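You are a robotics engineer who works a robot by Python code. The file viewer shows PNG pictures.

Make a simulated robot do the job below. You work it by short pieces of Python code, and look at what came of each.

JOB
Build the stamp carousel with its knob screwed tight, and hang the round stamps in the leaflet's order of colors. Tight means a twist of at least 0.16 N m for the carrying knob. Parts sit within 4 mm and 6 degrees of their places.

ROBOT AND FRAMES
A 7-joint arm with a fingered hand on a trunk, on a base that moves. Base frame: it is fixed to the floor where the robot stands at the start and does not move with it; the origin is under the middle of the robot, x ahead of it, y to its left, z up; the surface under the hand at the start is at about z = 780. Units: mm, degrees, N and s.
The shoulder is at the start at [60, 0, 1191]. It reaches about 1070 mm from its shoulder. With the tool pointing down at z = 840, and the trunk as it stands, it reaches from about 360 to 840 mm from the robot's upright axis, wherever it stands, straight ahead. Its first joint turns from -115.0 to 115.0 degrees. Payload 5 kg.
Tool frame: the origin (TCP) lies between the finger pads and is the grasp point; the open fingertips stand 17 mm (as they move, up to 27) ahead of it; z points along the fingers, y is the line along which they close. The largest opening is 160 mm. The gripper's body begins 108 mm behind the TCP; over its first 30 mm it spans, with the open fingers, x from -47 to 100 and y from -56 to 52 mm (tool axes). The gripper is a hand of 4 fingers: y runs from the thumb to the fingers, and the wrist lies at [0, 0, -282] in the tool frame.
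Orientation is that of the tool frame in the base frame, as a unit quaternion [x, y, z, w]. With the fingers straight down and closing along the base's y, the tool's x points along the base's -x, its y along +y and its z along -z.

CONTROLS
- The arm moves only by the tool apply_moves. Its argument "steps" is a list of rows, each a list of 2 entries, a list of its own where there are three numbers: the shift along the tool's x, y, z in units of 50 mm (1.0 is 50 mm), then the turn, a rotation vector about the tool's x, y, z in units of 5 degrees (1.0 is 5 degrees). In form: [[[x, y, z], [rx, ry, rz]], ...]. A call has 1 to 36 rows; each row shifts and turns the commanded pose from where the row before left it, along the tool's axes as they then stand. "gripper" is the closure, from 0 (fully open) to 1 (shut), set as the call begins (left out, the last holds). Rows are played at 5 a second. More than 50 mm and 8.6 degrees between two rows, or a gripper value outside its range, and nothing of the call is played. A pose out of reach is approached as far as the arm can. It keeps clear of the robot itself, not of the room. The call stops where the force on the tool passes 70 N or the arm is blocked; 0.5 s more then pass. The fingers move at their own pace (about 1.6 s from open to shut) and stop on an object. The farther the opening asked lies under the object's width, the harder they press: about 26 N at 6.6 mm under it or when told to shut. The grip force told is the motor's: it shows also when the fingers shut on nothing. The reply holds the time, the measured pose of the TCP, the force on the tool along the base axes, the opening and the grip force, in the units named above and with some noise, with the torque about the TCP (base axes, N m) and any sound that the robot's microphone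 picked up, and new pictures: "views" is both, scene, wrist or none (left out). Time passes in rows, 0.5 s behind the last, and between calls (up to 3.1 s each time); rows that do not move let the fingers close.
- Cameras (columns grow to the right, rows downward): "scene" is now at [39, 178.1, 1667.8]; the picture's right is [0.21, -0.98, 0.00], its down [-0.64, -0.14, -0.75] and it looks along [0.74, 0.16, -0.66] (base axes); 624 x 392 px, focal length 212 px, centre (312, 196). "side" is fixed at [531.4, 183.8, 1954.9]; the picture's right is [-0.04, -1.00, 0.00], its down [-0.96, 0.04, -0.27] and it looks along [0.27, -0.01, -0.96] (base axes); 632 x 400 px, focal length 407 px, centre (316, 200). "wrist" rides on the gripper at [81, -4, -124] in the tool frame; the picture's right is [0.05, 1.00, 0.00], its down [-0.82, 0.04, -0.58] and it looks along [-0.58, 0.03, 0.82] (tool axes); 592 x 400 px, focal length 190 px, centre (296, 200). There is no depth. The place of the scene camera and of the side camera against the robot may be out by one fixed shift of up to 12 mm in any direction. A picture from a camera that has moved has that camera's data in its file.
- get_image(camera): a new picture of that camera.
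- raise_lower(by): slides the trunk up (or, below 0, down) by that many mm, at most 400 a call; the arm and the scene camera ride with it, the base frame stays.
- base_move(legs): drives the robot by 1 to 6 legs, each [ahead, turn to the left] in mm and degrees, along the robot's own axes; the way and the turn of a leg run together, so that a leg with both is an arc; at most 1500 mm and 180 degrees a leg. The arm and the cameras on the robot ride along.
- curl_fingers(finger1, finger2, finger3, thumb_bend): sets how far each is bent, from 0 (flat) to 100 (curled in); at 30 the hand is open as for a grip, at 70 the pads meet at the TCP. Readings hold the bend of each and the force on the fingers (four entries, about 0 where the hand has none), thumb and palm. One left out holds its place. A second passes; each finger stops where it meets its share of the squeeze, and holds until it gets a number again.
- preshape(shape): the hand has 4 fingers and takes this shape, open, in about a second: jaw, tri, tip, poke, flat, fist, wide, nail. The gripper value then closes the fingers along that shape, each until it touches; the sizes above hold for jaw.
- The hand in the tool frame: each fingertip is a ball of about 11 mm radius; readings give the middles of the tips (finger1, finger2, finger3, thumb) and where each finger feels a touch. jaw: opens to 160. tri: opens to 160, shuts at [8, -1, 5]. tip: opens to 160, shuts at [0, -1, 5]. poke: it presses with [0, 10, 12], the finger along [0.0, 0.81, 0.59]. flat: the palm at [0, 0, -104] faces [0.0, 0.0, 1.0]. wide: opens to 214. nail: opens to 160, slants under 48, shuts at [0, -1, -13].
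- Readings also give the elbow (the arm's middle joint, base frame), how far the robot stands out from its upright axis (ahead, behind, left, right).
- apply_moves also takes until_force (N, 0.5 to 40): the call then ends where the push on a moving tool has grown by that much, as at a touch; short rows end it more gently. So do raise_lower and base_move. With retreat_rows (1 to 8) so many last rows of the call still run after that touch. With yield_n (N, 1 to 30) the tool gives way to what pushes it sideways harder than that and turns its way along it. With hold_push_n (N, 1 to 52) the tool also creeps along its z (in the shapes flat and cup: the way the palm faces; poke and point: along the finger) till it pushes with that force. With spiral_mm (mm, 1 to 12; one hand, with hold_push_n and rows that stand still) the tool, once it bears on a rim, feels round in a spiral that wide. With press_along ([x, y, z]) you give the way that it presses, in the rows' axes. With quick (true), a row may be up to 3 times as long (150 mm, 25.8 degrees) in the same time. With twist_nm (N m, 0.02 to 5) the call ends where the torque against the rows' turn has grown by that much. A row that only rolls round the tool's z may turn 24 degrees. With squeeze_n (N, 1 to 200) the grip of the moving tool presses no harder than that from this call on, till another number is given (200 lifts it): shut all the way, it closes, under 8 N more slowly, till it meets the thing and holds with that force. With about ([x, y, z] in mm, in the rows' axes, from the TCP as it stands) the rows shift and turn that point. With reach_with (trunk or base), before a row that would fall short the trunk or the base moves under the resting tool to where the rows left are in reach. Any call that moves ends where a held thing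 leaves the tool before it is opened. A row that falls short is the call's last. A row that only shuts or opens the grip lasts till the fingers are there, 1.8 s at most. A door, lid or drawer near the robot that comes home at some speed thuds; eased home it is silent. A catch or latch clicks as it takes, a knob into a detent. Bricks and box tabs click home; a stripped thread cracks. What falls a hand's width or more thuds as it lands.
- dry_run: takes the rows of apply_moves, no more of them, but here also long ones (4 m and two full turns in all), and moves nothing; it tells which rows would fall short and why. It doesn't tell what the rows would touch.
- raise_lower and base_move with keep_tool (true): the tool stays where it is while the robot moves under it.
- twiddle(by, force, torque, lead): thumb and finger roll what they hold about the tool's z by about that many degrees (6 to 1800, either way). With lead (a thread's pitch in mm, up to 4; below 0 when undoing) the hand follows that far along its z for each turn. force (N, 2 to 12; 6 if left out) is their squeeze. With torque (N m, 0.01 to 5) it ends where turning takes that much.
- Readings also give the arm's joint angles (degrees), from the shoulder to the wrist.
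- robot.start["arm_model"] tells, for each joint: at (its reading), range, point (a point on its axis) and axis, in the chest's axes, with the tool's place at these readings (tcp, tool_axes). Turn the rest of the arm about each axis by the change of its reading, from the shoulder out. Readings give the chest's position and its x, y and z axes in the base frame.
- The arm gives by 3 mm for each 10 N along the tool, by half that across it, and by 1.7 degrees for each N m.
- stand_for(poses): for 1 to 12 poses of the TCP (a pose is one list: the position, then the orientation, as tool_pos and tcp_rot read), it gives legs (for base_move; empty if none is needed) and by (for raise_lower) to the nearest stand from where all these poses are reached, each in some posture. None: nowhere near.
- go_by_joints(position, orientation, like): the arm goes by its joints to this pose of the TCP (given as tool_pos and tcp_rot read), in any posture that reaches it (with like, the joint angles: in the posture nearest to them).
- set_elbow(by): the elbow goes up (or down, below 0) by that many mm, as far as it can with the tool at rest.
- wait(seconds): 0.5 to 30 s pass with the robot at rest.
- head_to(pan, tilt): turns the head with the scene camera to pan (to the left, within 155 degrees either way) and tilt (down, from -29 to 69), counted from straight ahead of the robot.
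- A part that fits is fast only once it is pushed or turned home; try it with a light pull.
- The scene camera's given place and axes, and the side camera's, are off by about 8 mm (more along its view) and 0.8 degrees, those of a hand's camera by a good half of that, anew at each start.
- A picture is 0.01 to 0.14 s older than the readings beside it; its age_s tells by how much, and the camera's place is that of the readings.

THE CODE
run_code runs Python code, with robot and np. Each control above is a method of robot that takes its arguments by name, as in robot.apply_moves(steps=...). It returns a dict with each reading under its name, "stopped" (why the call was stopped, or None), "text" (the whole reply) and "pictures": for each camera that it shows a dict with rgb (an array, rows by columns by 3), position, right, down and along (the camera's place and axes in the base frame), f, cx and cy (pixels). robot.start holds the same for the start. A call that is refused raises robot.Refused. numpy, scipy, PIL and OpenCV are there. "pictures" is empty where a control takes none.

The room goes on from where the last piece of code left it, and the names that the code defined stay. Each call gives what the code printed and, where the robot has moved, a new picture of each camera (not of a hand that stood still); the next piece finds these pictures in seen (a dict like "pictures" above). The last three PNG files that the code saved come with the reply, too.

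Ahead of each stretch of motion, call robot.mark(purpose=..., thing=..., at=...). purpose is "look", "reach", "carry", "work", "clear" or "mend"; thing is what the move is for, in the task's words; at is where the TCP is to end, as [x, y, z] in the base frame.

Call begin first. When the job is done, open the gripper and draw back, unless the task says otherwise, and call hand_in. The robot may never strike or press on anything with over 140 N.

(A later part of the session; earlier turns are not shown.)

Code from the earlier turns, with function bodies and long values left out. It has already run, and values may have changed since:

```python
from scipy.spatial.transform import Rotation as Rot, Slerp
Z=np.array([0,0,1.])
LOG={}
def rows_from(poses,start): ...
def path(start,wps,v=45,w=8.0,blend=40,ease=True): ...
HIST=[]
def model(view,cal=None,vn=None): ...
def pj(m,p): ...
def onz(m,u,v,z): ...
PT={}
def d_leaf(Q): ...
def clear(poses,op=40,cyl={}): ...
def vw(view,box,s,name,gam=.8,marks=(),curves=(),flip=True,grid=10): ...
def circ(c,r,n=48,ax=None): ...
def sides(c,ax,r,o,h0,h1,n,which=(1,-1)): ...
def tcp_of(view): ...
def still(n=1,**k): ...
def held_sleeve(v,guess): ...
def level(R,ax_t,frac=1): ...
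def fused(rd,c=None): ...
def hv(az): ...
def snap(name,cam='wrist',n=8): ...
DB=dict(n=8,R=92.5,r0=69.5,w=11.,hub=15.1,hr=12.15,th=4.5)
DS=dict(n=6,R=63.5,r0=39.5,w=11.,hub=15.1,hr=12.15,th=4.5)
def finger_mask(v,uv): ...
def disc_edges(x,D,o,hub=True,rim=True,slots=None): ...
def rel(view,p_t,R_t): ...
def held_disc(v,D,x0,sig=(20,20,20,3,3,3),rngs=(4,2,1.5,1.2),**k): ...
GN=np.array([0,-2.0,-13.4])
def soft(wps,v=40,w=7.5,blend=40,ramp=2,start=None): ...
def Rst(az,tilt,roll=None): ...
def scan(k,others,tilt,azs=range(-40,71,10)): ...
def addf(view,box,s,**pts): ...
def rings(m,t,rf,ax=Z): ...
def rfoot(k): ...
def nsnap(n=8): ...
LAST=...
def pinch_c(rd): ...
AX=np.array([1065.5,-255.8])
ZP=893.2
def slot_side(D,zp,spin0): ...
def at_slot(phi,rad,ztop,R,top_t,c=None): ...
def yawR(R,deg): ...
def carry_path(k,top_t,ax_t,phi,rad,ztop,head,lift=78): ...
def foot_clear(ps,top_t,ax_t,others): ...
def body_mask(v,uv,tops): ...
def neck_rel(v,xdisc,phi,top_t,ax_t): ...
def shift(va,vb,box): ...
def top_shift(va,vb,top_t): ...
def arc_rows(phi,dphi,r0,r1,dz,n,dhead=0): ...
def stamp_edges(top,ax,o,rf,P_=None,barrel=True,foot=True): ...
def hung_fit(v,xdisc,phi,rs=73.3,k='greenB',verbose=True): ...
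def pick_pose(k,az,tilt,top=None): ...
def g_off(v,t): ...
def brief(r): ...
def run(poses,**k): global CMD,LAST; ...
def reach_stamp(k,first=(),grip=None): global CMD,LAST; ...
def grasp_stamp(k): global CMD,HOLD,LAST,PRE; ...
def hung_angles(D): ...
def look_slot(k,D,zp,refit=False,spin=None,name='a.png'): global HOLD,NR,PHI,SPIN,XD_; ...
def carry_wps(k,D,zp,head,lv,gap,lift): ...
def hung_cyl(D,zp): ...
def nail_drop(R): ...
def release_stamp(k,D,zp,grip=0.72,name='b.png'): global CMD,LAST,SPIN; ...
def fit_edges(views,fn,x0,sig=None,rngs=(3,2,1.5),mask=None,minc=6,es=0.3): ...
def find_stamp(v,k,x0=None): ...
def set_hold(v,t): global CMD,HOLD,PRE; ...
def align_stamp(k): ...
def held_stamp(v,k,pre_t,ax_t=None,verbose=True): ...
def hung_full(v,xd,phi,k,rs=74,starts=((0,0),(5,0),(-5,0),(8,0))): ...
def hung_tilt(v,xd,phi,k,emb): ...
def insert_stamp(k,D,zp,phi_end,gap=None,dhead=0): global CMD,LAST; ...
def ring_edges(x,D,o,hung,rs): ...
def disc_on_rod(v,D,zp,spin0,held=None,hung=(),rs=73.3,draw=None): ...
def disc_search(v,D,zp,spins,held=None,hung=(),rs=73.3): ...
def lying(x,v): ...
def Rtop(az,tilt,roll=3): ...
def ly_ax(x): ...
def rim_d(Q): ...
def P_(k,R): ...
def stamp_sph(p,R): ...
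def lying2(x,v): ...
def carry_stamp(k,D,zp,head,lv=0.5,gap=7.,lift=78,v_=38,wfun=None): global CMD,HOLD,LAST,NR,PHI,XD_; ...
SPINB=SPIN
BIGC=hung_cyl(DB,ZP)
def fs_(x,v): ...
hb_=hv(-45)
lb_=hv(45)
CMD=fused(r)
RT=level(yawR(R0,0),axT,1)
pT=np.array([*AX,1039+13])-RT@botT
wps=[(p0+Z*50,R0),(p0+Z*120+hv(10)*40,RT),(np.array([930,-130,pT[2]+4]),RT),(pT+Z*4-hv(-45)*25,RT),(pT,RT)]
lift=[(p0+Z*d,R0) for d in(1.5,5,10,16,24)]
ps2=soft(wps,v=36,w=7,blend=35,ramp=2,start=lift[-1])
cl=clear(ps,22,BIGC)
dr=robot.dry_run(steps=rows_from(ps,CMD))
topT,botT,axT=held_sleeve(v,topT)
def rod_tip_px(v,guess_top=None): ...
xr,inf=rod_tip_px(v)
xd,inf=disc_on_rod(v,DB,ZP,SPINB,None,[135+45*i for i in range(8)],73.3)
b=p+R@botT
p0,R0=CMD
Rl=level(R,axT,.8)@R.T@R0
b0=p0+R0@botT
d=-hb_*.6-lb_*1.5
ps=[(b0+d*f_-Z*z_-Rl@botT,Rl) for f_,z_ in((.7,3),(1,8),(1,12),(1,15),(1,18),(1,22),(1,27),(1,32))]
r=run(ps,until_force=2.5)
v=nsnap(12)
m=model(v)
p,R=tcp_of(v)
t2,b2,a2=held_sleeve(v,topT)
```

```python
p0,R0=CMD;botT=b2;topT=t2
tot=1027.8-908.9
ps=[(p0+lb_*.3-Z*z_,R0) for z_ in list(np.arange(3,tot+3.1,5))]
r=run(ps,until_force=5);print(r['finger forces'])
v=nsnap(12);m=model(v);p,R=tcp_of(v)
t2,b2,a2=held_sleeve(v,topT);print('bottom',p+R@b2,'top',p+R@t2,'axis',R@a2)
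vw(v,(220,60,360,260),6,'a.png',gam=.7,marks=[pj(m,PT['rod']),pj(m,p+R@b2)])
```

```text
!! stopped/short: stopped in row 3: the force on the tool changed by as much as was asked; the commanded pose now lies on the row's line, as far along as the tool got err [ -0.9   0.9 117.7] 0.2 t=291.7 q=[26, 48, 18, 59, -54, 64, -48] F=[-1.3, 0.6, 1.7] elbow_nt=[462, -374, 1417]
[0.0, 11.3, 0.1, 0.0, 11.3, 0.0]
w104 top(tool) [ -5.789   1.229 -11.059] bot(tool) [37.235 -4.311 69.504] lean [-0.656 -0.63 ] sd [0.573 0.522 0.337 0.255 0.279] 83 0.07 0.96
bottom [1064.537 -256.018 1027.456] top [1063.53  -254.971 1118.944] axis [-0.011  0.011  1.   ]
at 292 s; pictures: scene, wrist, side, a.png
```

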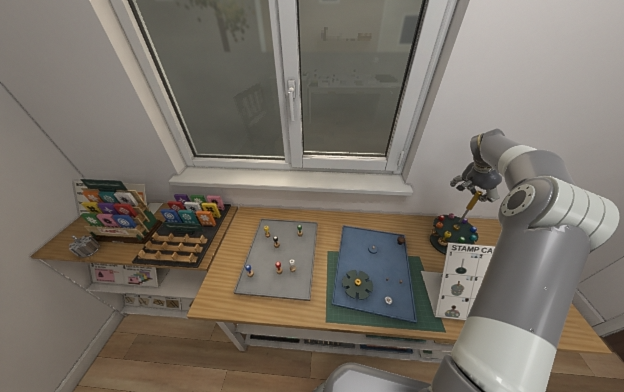

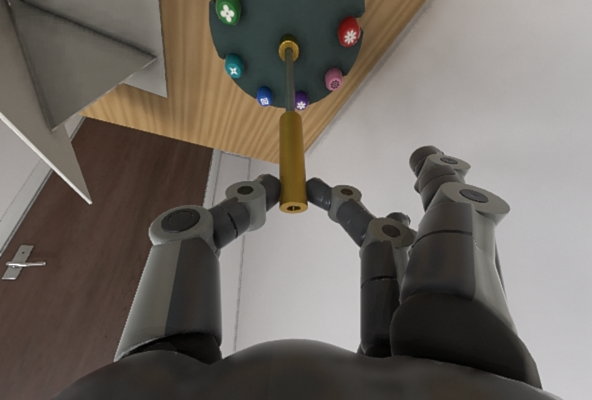

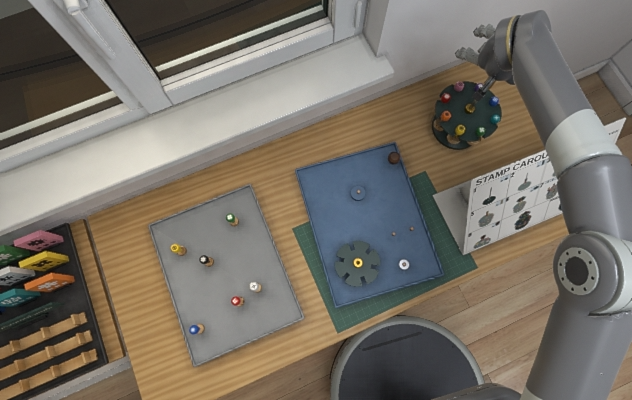

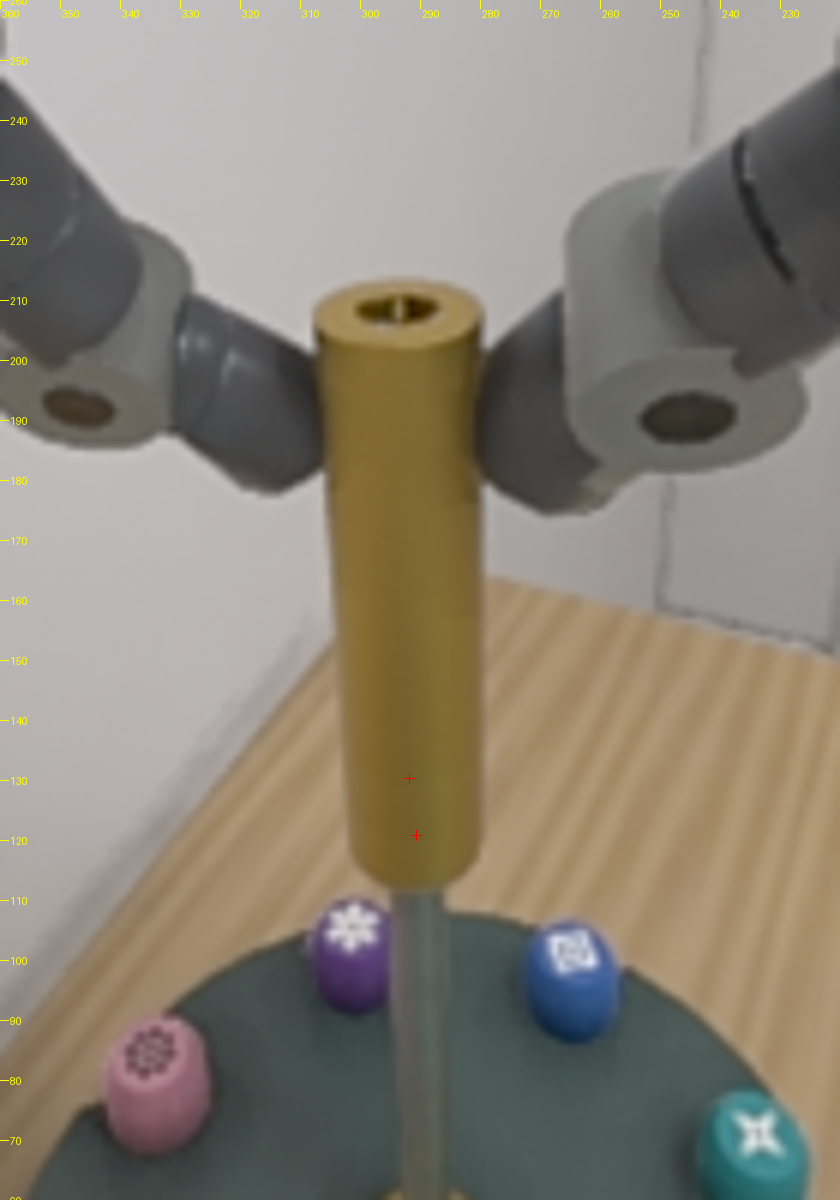

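```python
v=nsnap(30);m=model(v);p,R=tcp_of(v)
t2,b2,a2=held_sleeve(v,topT);b=p+R@b2
o=m[0]
fn=lambda x,v:sides(np.array([*(b[:2]+lb_[:2]*x[0]),1027]),Z,x[1],o,-50,-14,24)
x,sd,inf=fit_edges([v],fn,[0,4.85],sig=[2,1],rngs=(2.5,1.5,1.2),minc=4);print('rod left of sleeve bottom',x,sd,inf['n'],inf['med'])
# scene camera
snap('c_br','scene',30);snap('s_br','side',30)
for nm in('c_br','s_br'):
    mm=model(nm);c=pj(mm,b).round().astype(int);print(nm,c,(b-mm[0]).round())
    vw(nm,(c[0]-22,c[1]-22,c[0]+22,c[1]+22),20,'b.png' if nm[0]=='c' else 'c.png',gam=.7,grid=5,marks=[pj(mm,b),pj(mm,np.array([*AX,960.]))])
vw(v,(270,85,312,135),20,'a.png',gam=.7,grid=5)
r=robot.wait(seconds=1);print(r['text'])
```

```text
w105 top(tool) [ -5.795   1.23  -11.052] bot(tool) [37.233 -4.314 69.509] lean [-0.656 -0.626] sd [0.573 0.522 0.337 0.256 0.28 ] 83 0.08 0.96
rod left of sleeve bottom [0.137 5.325] [0.098 0.097] 36 0.1687519728256881
c_br [469 208] [ 877. -308. -641.]
s_br [487  86] [ 534. -448. -919.]
time_s: 292.7
tool_pos: [1062.8, -254.8, 1106.9]
tcp_rot: [0.377, 0.891, -0.068, 0.242]
ft_force: [-0.3, -0.1, 1.2]
mean force: [0.0, -0.1, 1.4]
torque: [0.01, 0.02, 0.03]
gripper_width: 17.4
gripper_force: 12.0
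shape: tip
bend: [27.0, 66.0, 27.0, 66.0]
finger forces: [0.0, 11.4, 0.1, 0.1, 11.3, 0.0]
fingertips: [[30.3, 94.0, 3.8], [-0.3, 18.0, 6.3], [-30.0, 94.4, 3.8], [0.7, -19.4, 2.5]]
touch: [-, [-0.5, 9.6, 5.6], -, [-0.9, -9.5, 4.2]]
joint angles: [25.9, 48.4, 17.8, 58.7, -54.5, 63.9, -48.0]
elbow: [564.9, -181.0, 1416.9]
trunk travel left (down, up): [-799.0, 191.0]
robot x, y, heading: [199.0, -140.4, 13.3]
stands out: [927.0, 302.0, 345.0, 349.0]
chest position: [200.3, -138.2, 1188.9]
chest axes: [[0.9732, 0.2301, 0.0], [-0.2301, 0.9732, 0.0], [0.0, 0.0, 1.0]]
head pan, tilt: [12.3, 41.0]
at 293 s; pictures: scene, wrist, side, b.png, c.png, a.png
```

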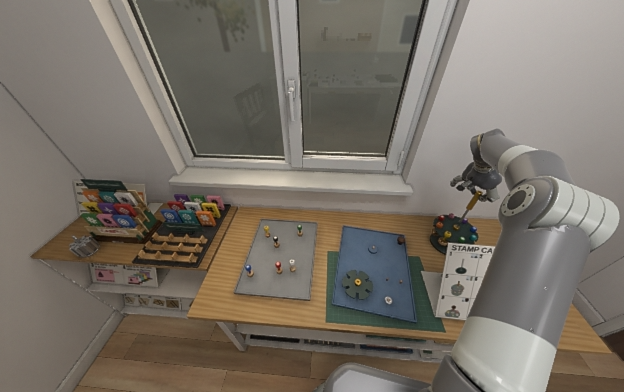

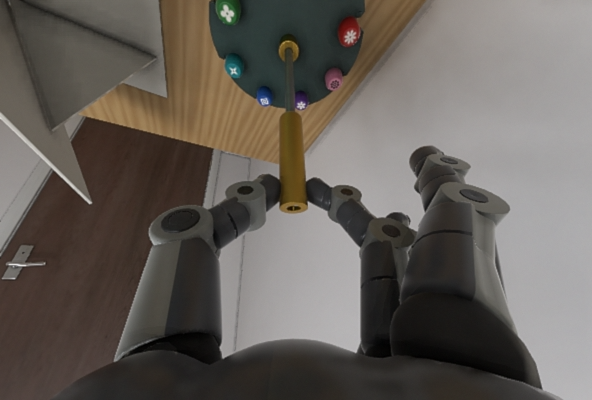

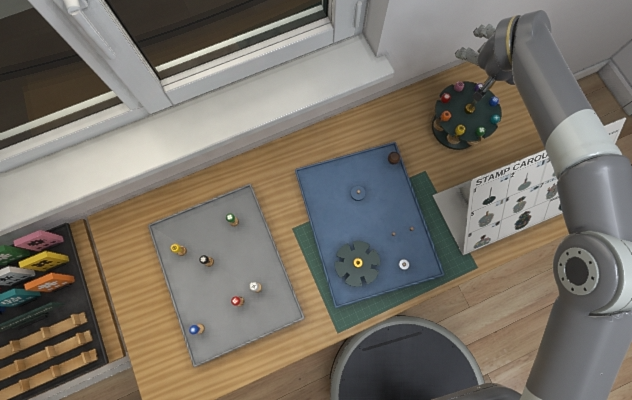

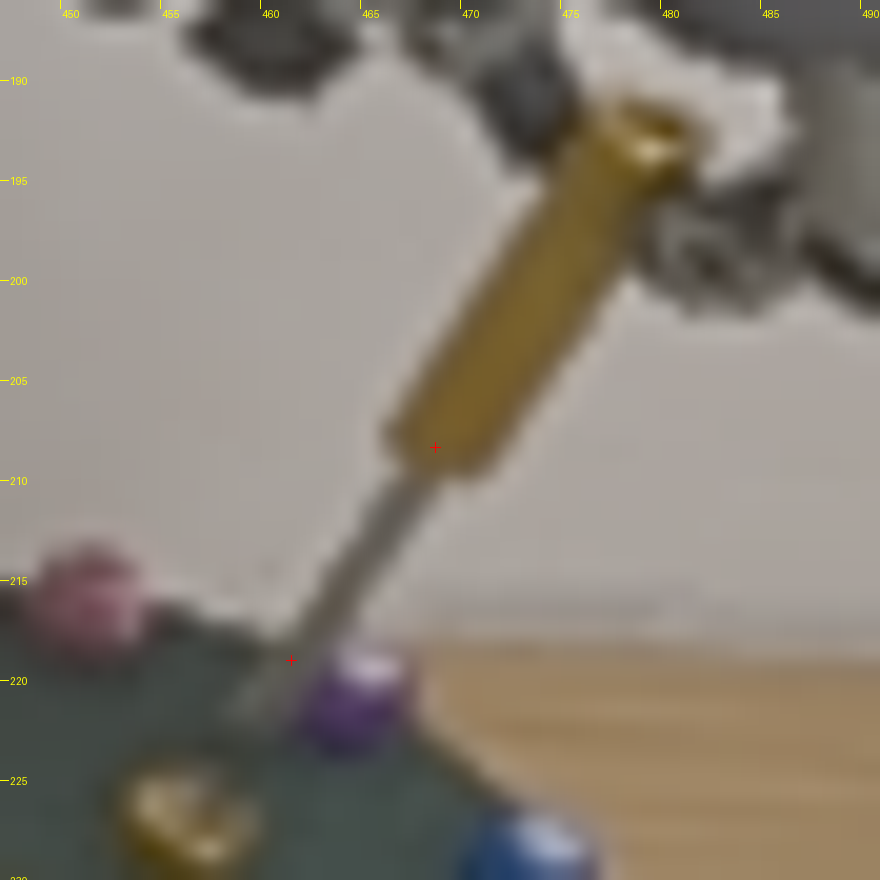

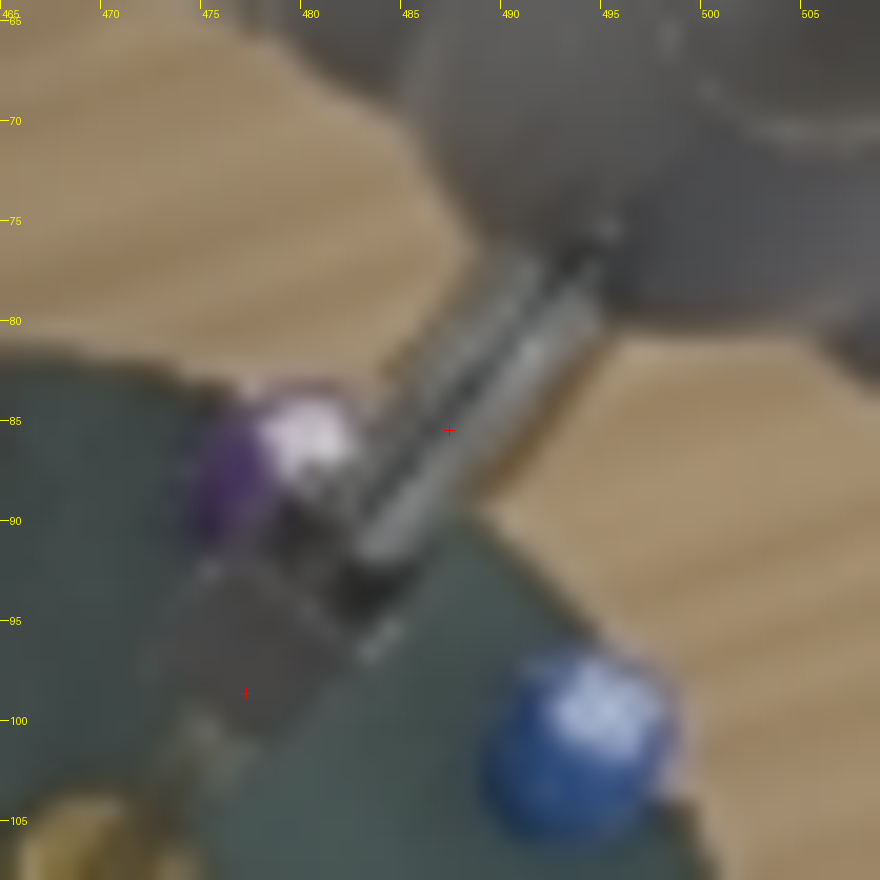

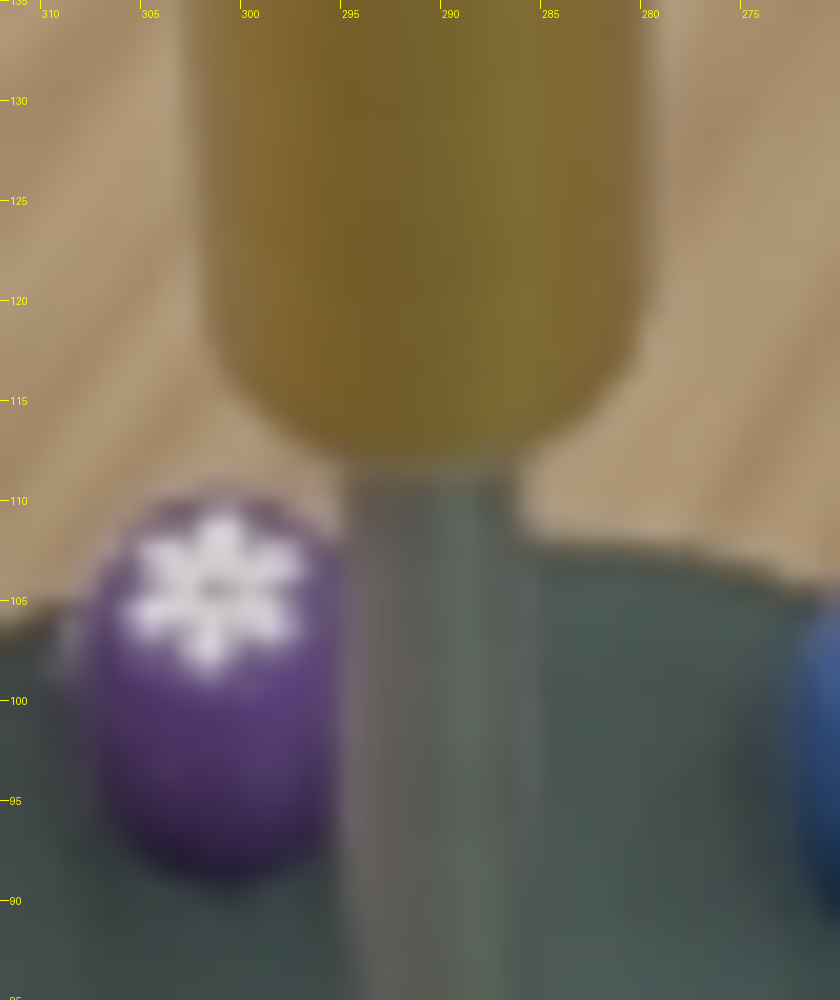

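```python
CMD=fused(r,LOG[v]['raw']);p0,R0=CMD;topT,botT=t2,b2
tot=1027.5-908.9
ps=[(p0+Z*2+hb_*.6,R0),(p0+Z*2+hb_*1.1,R0)]+[(p0+hb_*1.1-Z*z_,R0) for z_ in [0.5,4]+list(np.arange(8,tot+4,5))]
r=run(ps,until_force=4);print(r['finger forces'])
v=nsnap(12);m=model(v);p,R=tcp_of(v)
t2,b2,a2=held_sleeve(v,topT);print('bottom',p+R@b2,'top',p+R@t2,'axis',R@a2)
vw(v,(220,60,360,260),6,'a.png',gam=.7,marks=[pj(m,PT['rod']),pj(m,p+R@b2)])
```

```text
err [ 0.1  1.  -0.8] 0.1 t=298.5 q=[25, 55, 15, 64, -55, 51, -37] F=[-0.6, 2.4, 1.0] elbow_nt=[484, -385, 1381]
[0.0, 11.2, 0.1, 0.0, 10.4, 0.0]
w106 top(tool) [ -4.892   1.359 -11.753] bot(tool) [39.568 -3.663 68.061] lean [ 0.306 -0.183] sd [0.708 0.627 0.443 0.297 0.341] 79 0.24 0.8
bottom [1064.285 -254.881  908.827] top [1063.993 -255.369 1000.325] axis [-0.003 -0.005  1.   ]
at 299 s; pictures: scene, wrist, side, a.png
```

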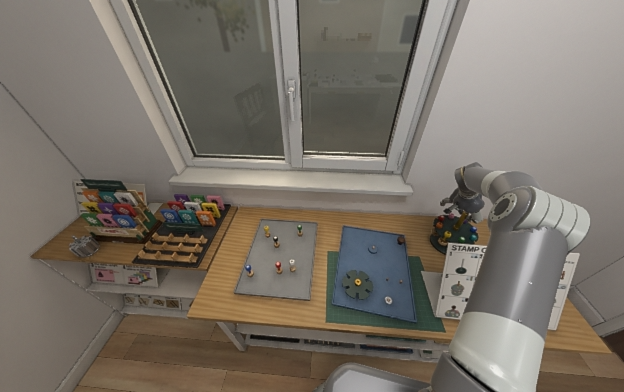

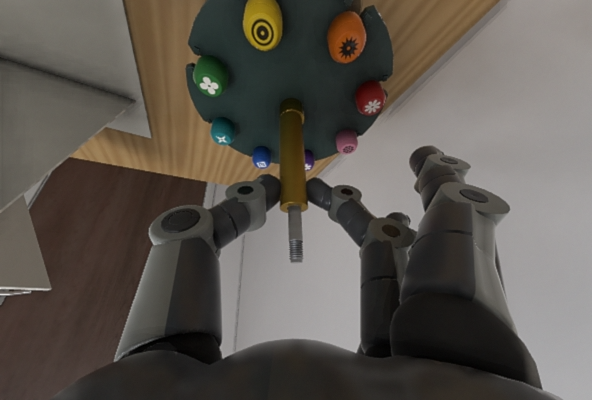

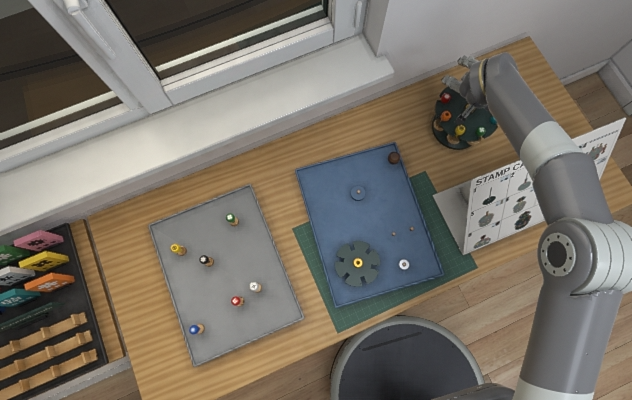

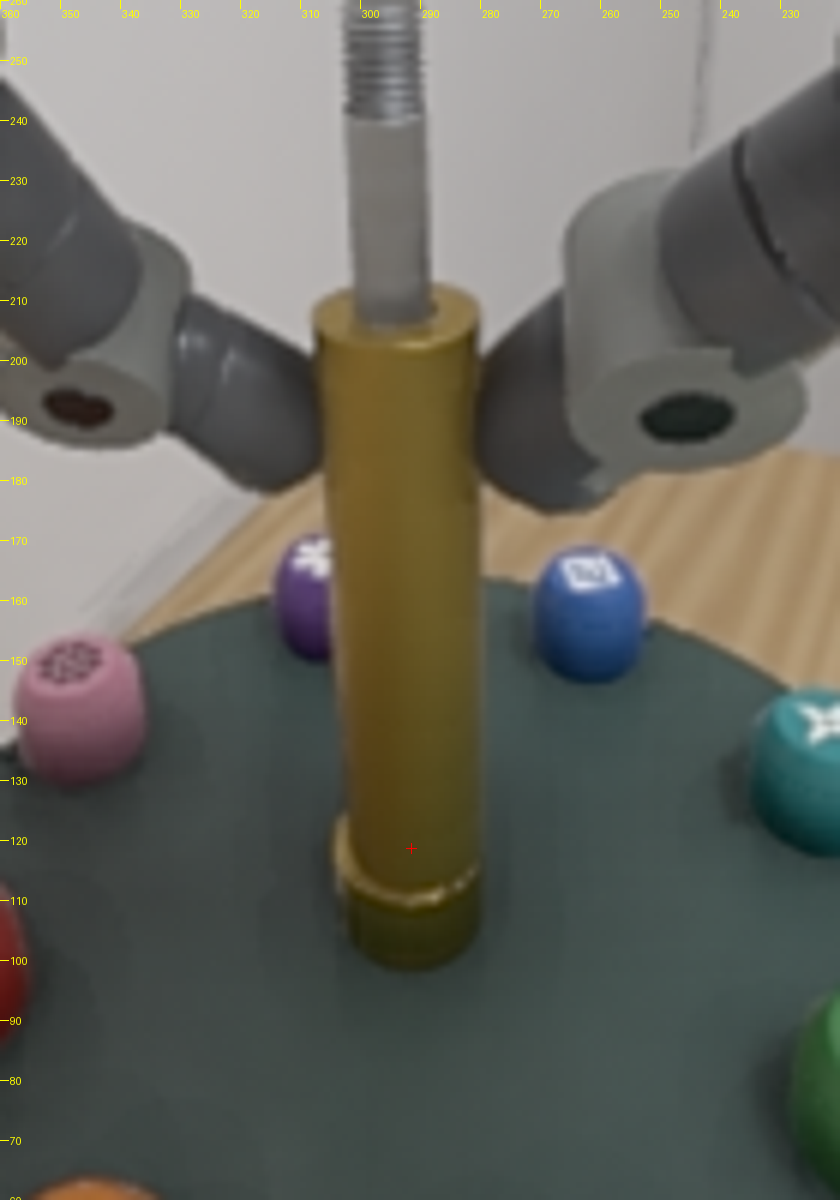

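```python
ZS=1000.5
xd,inf=disc_on_rod(v,DB,ZP,SPINB,None,[135+45*i for i in range(8)],73.3)
for h in HIST:
    if h.get('shape')=='nail': print(h['time_s'],h['tool_pos'],h['fingertips'],h['finger forces'],h['gripper_width'],h['bend'])
```

```text
w106 disc [1066.1 -255.6  893.1   -0.3    0.5 -299.4] sd [0.1 0.1 0.2 0.2 0.2 0.1] 87 0.17 0.93
48.2 [866.6, 68.0, 855.7] [[30.6, 125.0, -14.8], [-0.4, 29.7, -12.5], [-30.1, 122.0, -12.3], [-0.3, -32.0, -14.4]] [0.0, 0.0, 0.1, 0.1, 0.1, 0.0] 38.9 [1.0, 65.0, 3.0, 50.0]
49.7 [865.7, 59.6, 814.7] [[30.6, 125.0, -14.8], [-0.4, 29.7, -12.5], [-30.1, 122.0, -12.3], [-0.3, -32.0, -14.4]] [0.1, 0.0, 0.0, 0.0, 0.1, 0.0] 38.9 [1.0, 65.0, 3.0, 50.0]
51.7 [866.0, 60.5, 807.0] [[30.6, 125.0, -14.8], [0.1, 29.1, -12.2], [-30.1, 122.0, -12.3], [-0.3, -32.0, -14.4]] [0.0, 0.1, 0.0, 0.1, 1.0, 0.1] 38.4 [1.0, 65.0, 3.0, 50.0]
53.4 [866.1, 60.4, 806.5] [[29.6, 112.2, -4.4], [-0.6, 17.6, -13.1], [-30.4, 108.3, -3.0], [-0.2, -24.3, -14.7]] [1.1, 8.4, 0.0, 0.1, 9.8, 0.0] 17.1 [12.0, 72.0, 14.0, 55.0]
56.3 [867.4, 61.6, 808.0] [[30.5, 106.6, -2.2], [-0.7, 16.6, -12.1], [-29.8, 99.1, 3.0], [-0.6, -21.6, -14.3]] [4.1, 22.6, 0.1, 0.1, 22.2, 0.0] 14.7 [16.0, 72.0, 23.0, 56.0]
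81.8 [1000.5, -148.1, 956.2] [[29.4, 124.0, -15.0], [-0.7, 31.2, -12.3], [-29.8, 125.6, -14.7], [-0.8, -34.2, -13.3]] [0.1, 0.1, 0.0, 0.0, 0.0, 0.1] 41.3 [2.0, 64.0, 1.0, 50.0]
at 299 s; pictures: none, as the robot has not moved
```

```python
BIGC['sleeve']=(np.array([*AX,ZS]),11)
RD=Rst(-57,25,4);hS=np.array(PT['small'],float);pD=hS+Z*.5-RD@GN
p0,R0=fused(LAST,LOG[v]['raw'])
wps=[(p0-hb_*75+Z*3,R0),(np.array([860,-60,965.]),Rst(-52,27,3)),(pD+Z*75+hv(-30)*35,RD),(pD+Z*40,RD)]
ps=soft(wps,v=42,w=8,blend=35,ramp=2,start=(p0,R0))
cl=clear(ps,60,BIGC);print(len(ps),{a:b for a,b in cl.items() if b[0]<45})
robot.mark(purpose='clear',thing='brass sleeve',at=(p0-hb_*75).round().tolist())
r=robot.preshape(shape='nail');LAST=r;CMD=(p0,R0);print(r['stopped'],r['fingertips'],r['ft_force'])
dr=robot.dry_run(steps=rows_from(ps+[(pD,RD)],CMD));assert 'every row' in dr['text'],dr['text']
robot.mark(purpose='reach',thing='small disc',at=pD.round().tolist())
r=run(ps,gripper=0.76,squeeze_n=26)
v=nsnap(12);m=model(v);vD1=v
best=None
for s0 in range(0,60,6):
    x,sd,inf=fit_edges([v],lambda x,v:disc_edges(x,DS,model(v)[0]),[*hS[:2],806,0,0,s0],sig=[4,4,1,.3,.3,5],rngs=(4,3,2,1.3),minc=5,mask=finger_mask)
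    sc_=inf['n']*inf['inl']-30*inf['med']
    if best is None or sc_>best[0]:best=(sc_,x,inf)
x=best[1];print(x.round(1),best[2]['n'],best[2]['med'],best[2]['inl'])
vw(v,(200,90,380,230),6.5,'a.png',gam=.7,curves=[pj(m,disc_edges(x,DS,m[0])[0])])
```

```text
16 {'leaf': (36, 5, 9), 'rod': (24, 0, 0), 'sleeve': (18, 0, 0)}
None [[30.2, 123.7, -14.0], [-0.3, 86.1, 7.8], [-29.9, 124.1, -14.0], [0.3, -88.1, 6.4]] [0.2, 0.5, 0.8]
 err [-2.7 -2.8 -2.7] 0.2 t=303.1 q=[-20, 39, 10, 123, -74, 41, 56] F=[0.0, -0.1, 0.8] elbow_nt=[466, -149, 1466]
[655.7  79.3 804.7   0.1   0.2  15.2] 137 0.24091082351002663 0.8686131386861314
at 303 s; pictures: scene, wrist, side, a.png
```

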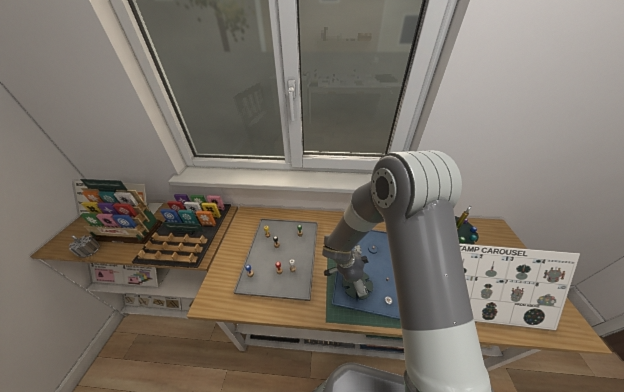

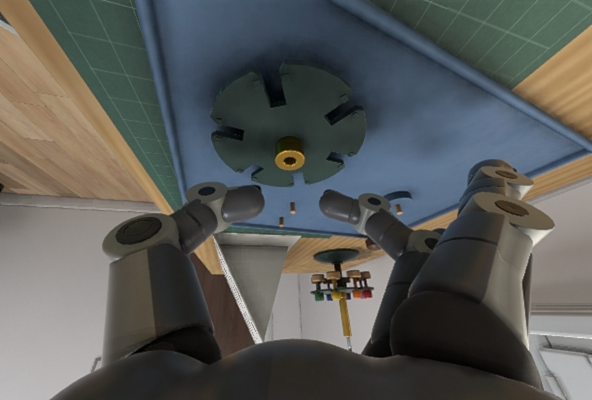

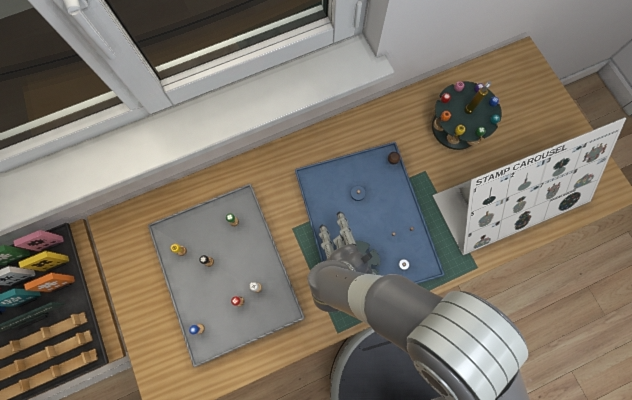

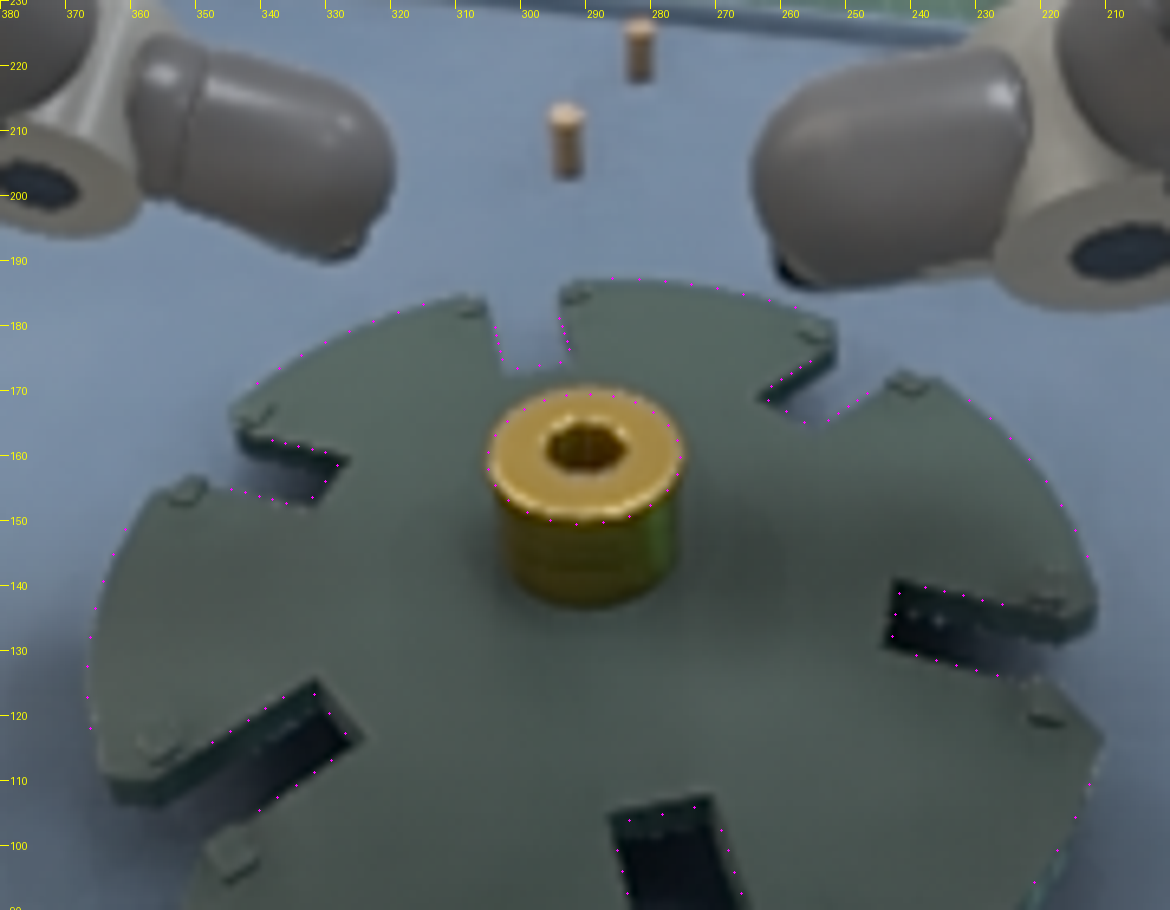

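```python
def fD(x,v):
    D=dict(DS,r0=x[6],R=x[7],hub=x[8],w=x[9]);return disc_edges(x[:6],D,model(v)[0])
y,sd,inf=fit_edges([v],fD,[*x,38,63.5,15.5,10.9],sig=[2,2,1,.3,.3,2,1.5,1,.7,.2],rngs=(2,1.5,1.2),minc=5,mask=finger_mask);print(y.round(2),sd.round(2),inf['n'],inf['med'],inf['inl'])
DS.update(r0=round(y[6],1),R=round(y[7],1),hub=round(y[8],1),w=round(y[9],1));xS=y[:6]
vw(v,(200,50,380,200),6,'a.png',gam=.7,curves=[pj(m,disc_edges(xS,DS,m[0])[0])])
for uv in((356,116.5),(345,98),(219,137.5),(219,120)):
    q=onz(m,*uv,xS[2]+1.2)-xS[:3];print('nub r',np.hypot(*q[:2]).round(1))
p,R=tcp_of(v);hD=hv(-57);lD=hv(33)
pg,Rg=rel(v,xS[:3]+Z*15.5-R@GN,R);print((pg-CMD[0]).round(1))
r=run(soft([(pg+Z*20,Rg),(pg+Z*7,Rg)],v=14,blend=8,ramp=1))
v=nsnap(10);x,cT,aT=held_disc(v,DS,xS,sig=(3,3,1,.3,.3,2));p,R=tcp_of(v)
d=x[:3]+Z*15.5-p-R@GN;print('ahead %.1f left %.1f up %.1f'%(d@hD,d@lD,d[2]))
```

```text
[655.16  79.88 805.38   0.03   0.2   15.2   38.1   63.07  15.92  11.1 ] [0.36 0.51 0.62 0.13 0.13 0.11 0.23 0.33 0.18 0.12] 145 0.1443328467258668 0.9724137931034482
nub r 56.8
nub r 57.1
nub r 56.4
nub r 57.2
[  0.7   1.8 -39.3]
 err [-1.  -0.8  2. ] 0.2 t=304.2 q=[-21, 44, 8, 121, -77, 39, 61] F=[-0.2, -0.8, 0.3] elbow_nt=[484, -136, 1442]
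w108 disc [655.94  79.83 805.84  -0.02   0.18  15.31] hub top(tool) [ 3.7  -3.49 -4.13] tips over hub top [11.13, 9.51] 115 0.2 0.95
ahead 0.5 left -0.9 up -10.4
at 304 s; pictures: scene, wrist, side, a.png
```

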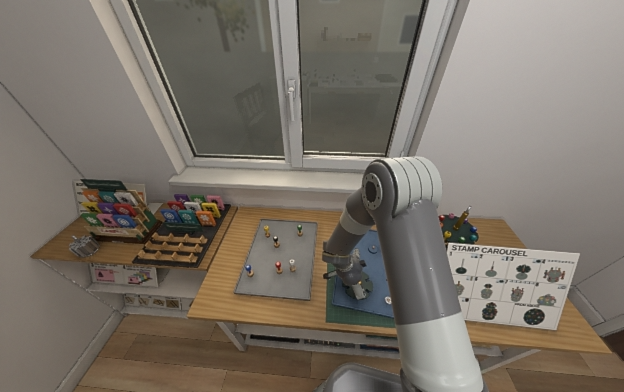

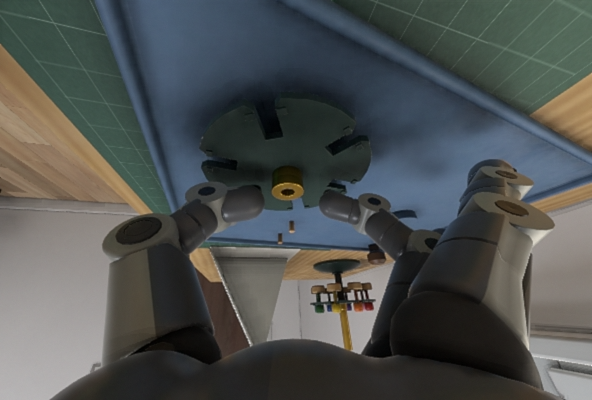

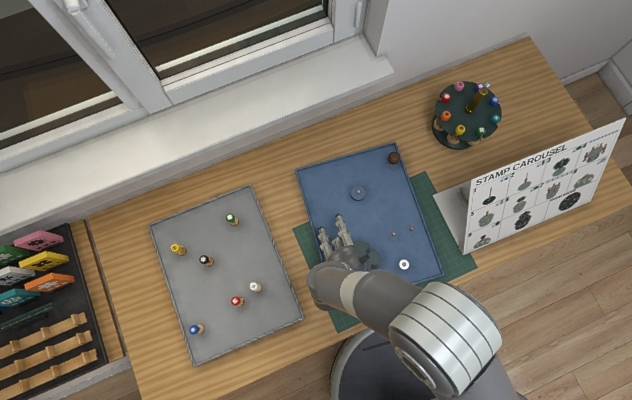

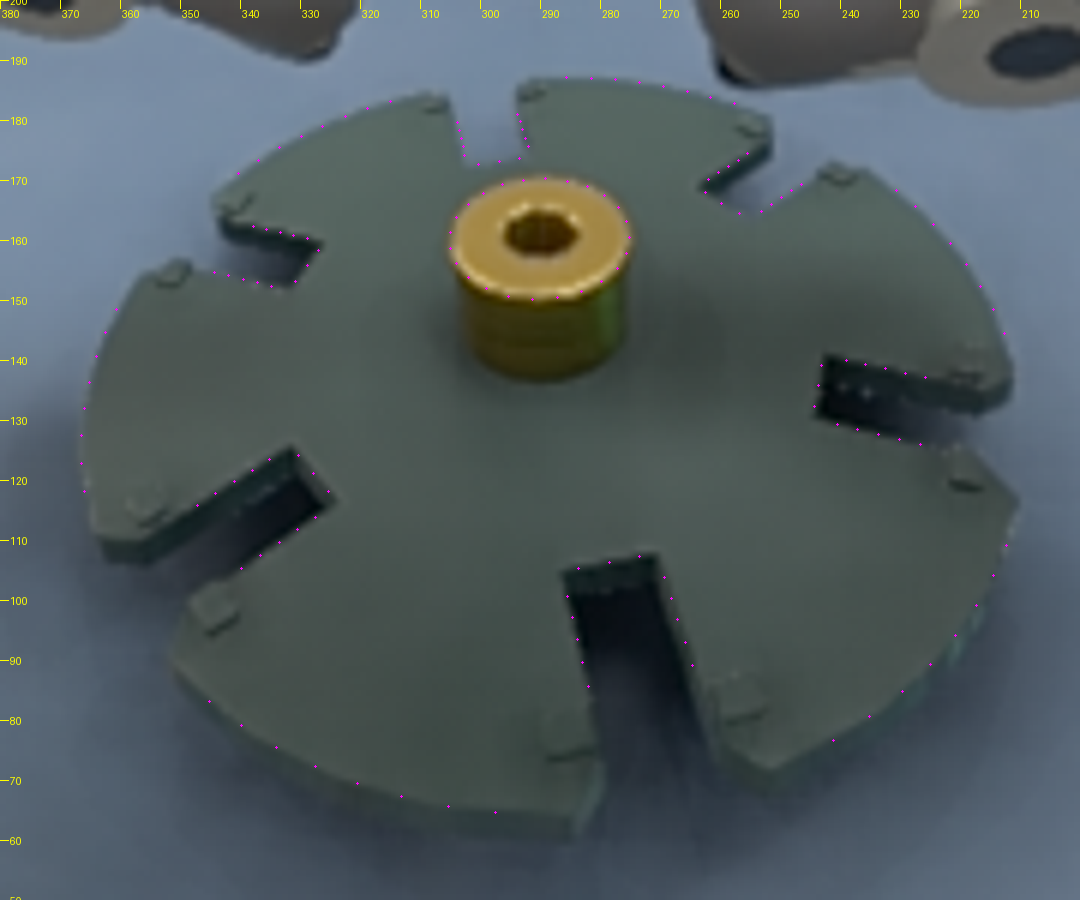

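```python
p0,R0=CMD;dd=d*[1,1,0]
r=run([(p0+dd*min(1,z_/6)-Z*z_,R0) for z_ in(4,8,11,13,15,17)],until_force=2.5)
print(r['finger forces'],r['tool_pos'])
v=nsnap(10);x,cT,aT=held_disc(v,DS,x,sig=(3,3,1,1.5,1.5,2));p,R=tcp_of(v)
d=x[:3]+Z*15.5-p-R@GN;print('ahead %.1f left %.1f up %.1f'%(d@hD,d@lD,d[2]))
vw(v,(200,90,380,240),6,'a.png',gam=.7,curves=[pj(model(v),disc_edges(x,DS,model(v)[0])[0])])
```

```text
!! stopped/short: stopped in row 5: the force on the tool changed by as much as was asked; the commanded pose now lies on the row's line, as far along as the tool got err [-2.2 -1.6  7.6] 0.3 t=305.6 q=[-22, 45, 7, 121, -78, 38, 62] F=[0.4, -0.5, 0.8] elbow_nt=[491, -129, 1434]
[0.0, 0.0, 0.1, 0.0, 1.0, 0.0] [659.9, 75.9, 809.0]
w109 disc [655.41  79.73 805.91  -0.04   0.04  15.29] hub top(tool) [ -0.21  -2.18 -14.17] tips over hub top [0.24, -2.31] 94 0.21 0.95
ahead -0.1 left -0.3 up 0.4
at 306 s; pictures: scene, wrist, side, a.png
```

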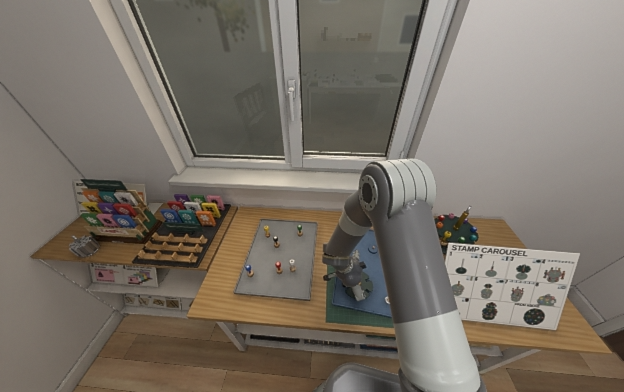

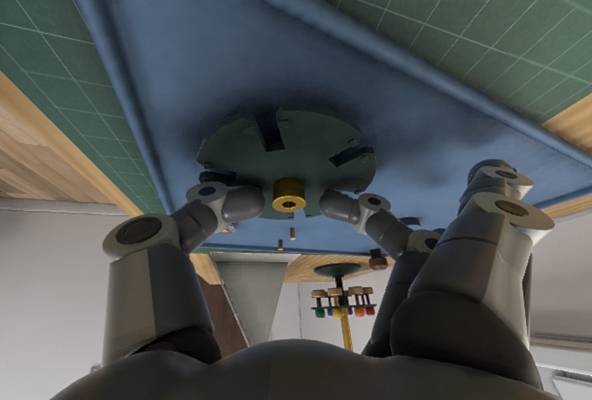

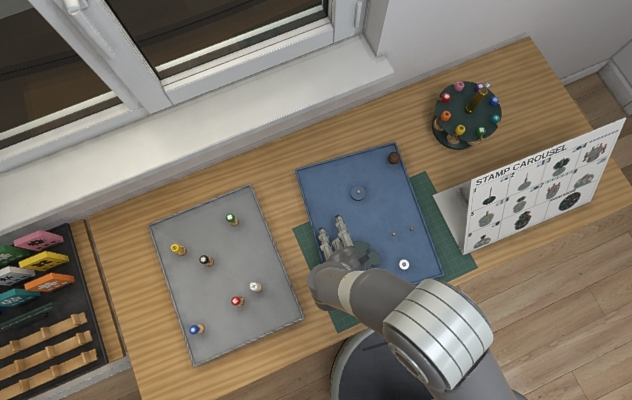

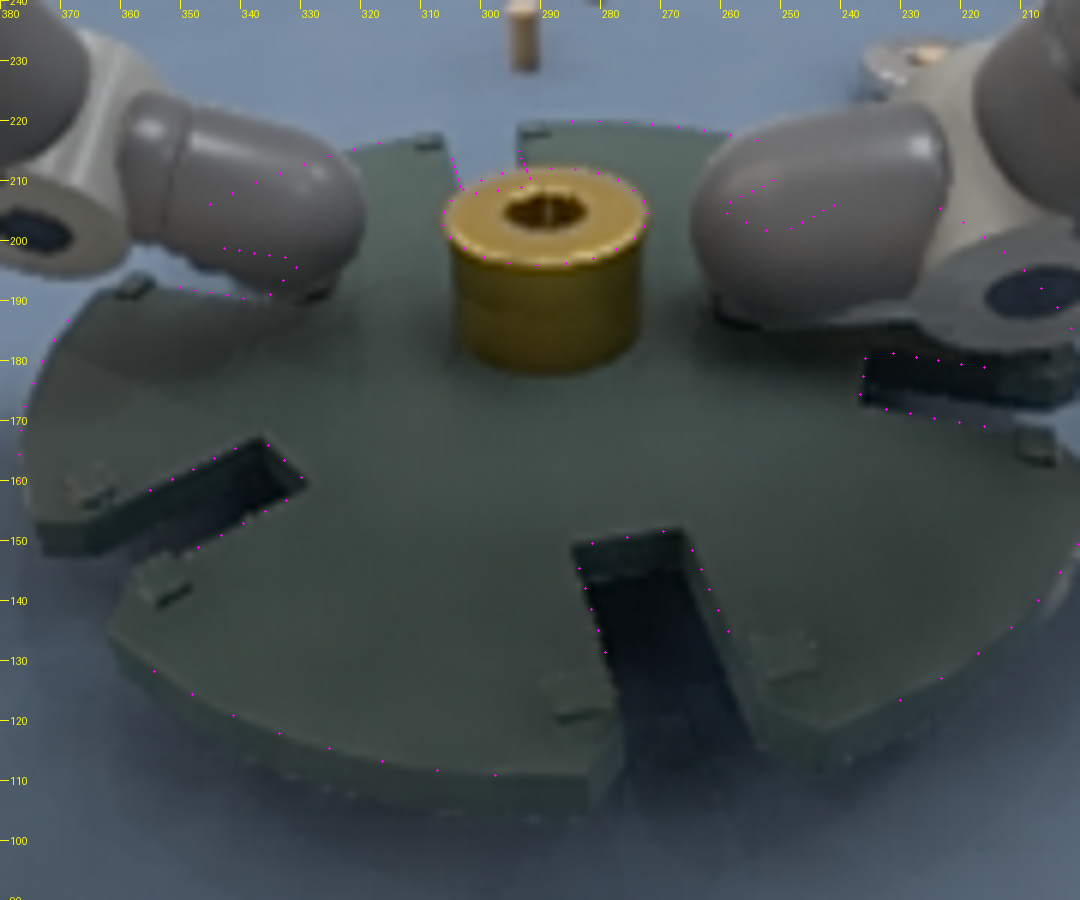

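```python
CMD=fused(LAST,LOG[v]['raw']);p0,R0=CMD;xS=x
piv=np.array([0,-30,0.]);R1=Rot.from_rotvec(hD*np.radians(-2.6)).as_matrix()@R0;p1=p0+R0@piv-R1@piv-Z*.3
r=run([(p1,R1)]);print(r['finger forces'])
robot.mark(purpose='carry',thing='small disc onto the rod',at=(np.array([*AX,ZS+7.3+13])-RD@GN).round().tolist())
r=run([CMD]*6+[(p1+Z*z_,R1) for z_ in(1.5,4,7)],gripper=1.0,squeeze_n=22);print(r['fingertips'],r['finger forces'],r['bend'])
v=nsnap(10);x,cT,aT=held_disc(v,DS,xS+[0,0,6,0,0,0],sig=(3,3,3,3,3,3));p,R=tcp_of(v)
vw(v,(200,90,380,240),6,'a.png',gam=.7,curves=[pj(model(v),disc_edges(x,DS,model(v)[0])[0])])
```

```text
err [-1.9  1.8 -0.3] 0.2 t=306.1 q=[-20, 46, 9, 119, -74, 41, 56] F=[-0.4, 0.3, 0.4] elbow_nt=[491, -137, 1429]
[0.0, 0.1, 0.0, 0.0, 0.9, 0.1]
 err [-0.7  0.3 -0.2] 0.1 t=309.4 q=[-20, 45, 9, 119, -74, 41, 55] F=[-0.2, 0.4, -2.1] elbow_nt=[490, -140, 1433]
[[29.6, 98.2, 4.3], [-0.1, 17.3, -12.9], [-30.3, 92.5, 4.9], [-0.1, -25.2, -14.5]] [0.0, 7.4, 0.0, 0.0, 7.4, 0.0] [24.0, 72.0, 28.0, 55.0]
w110 disc [655.76  79.5  811.59   0.4    1.14  13.  ] hub top(tool) [ -2.02  -2.04 -14.82] tips over hub top [-1.92, -1.89] 80 0.21 0.93
at 309 s; pictures: scene, wrist, side, a.png
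```

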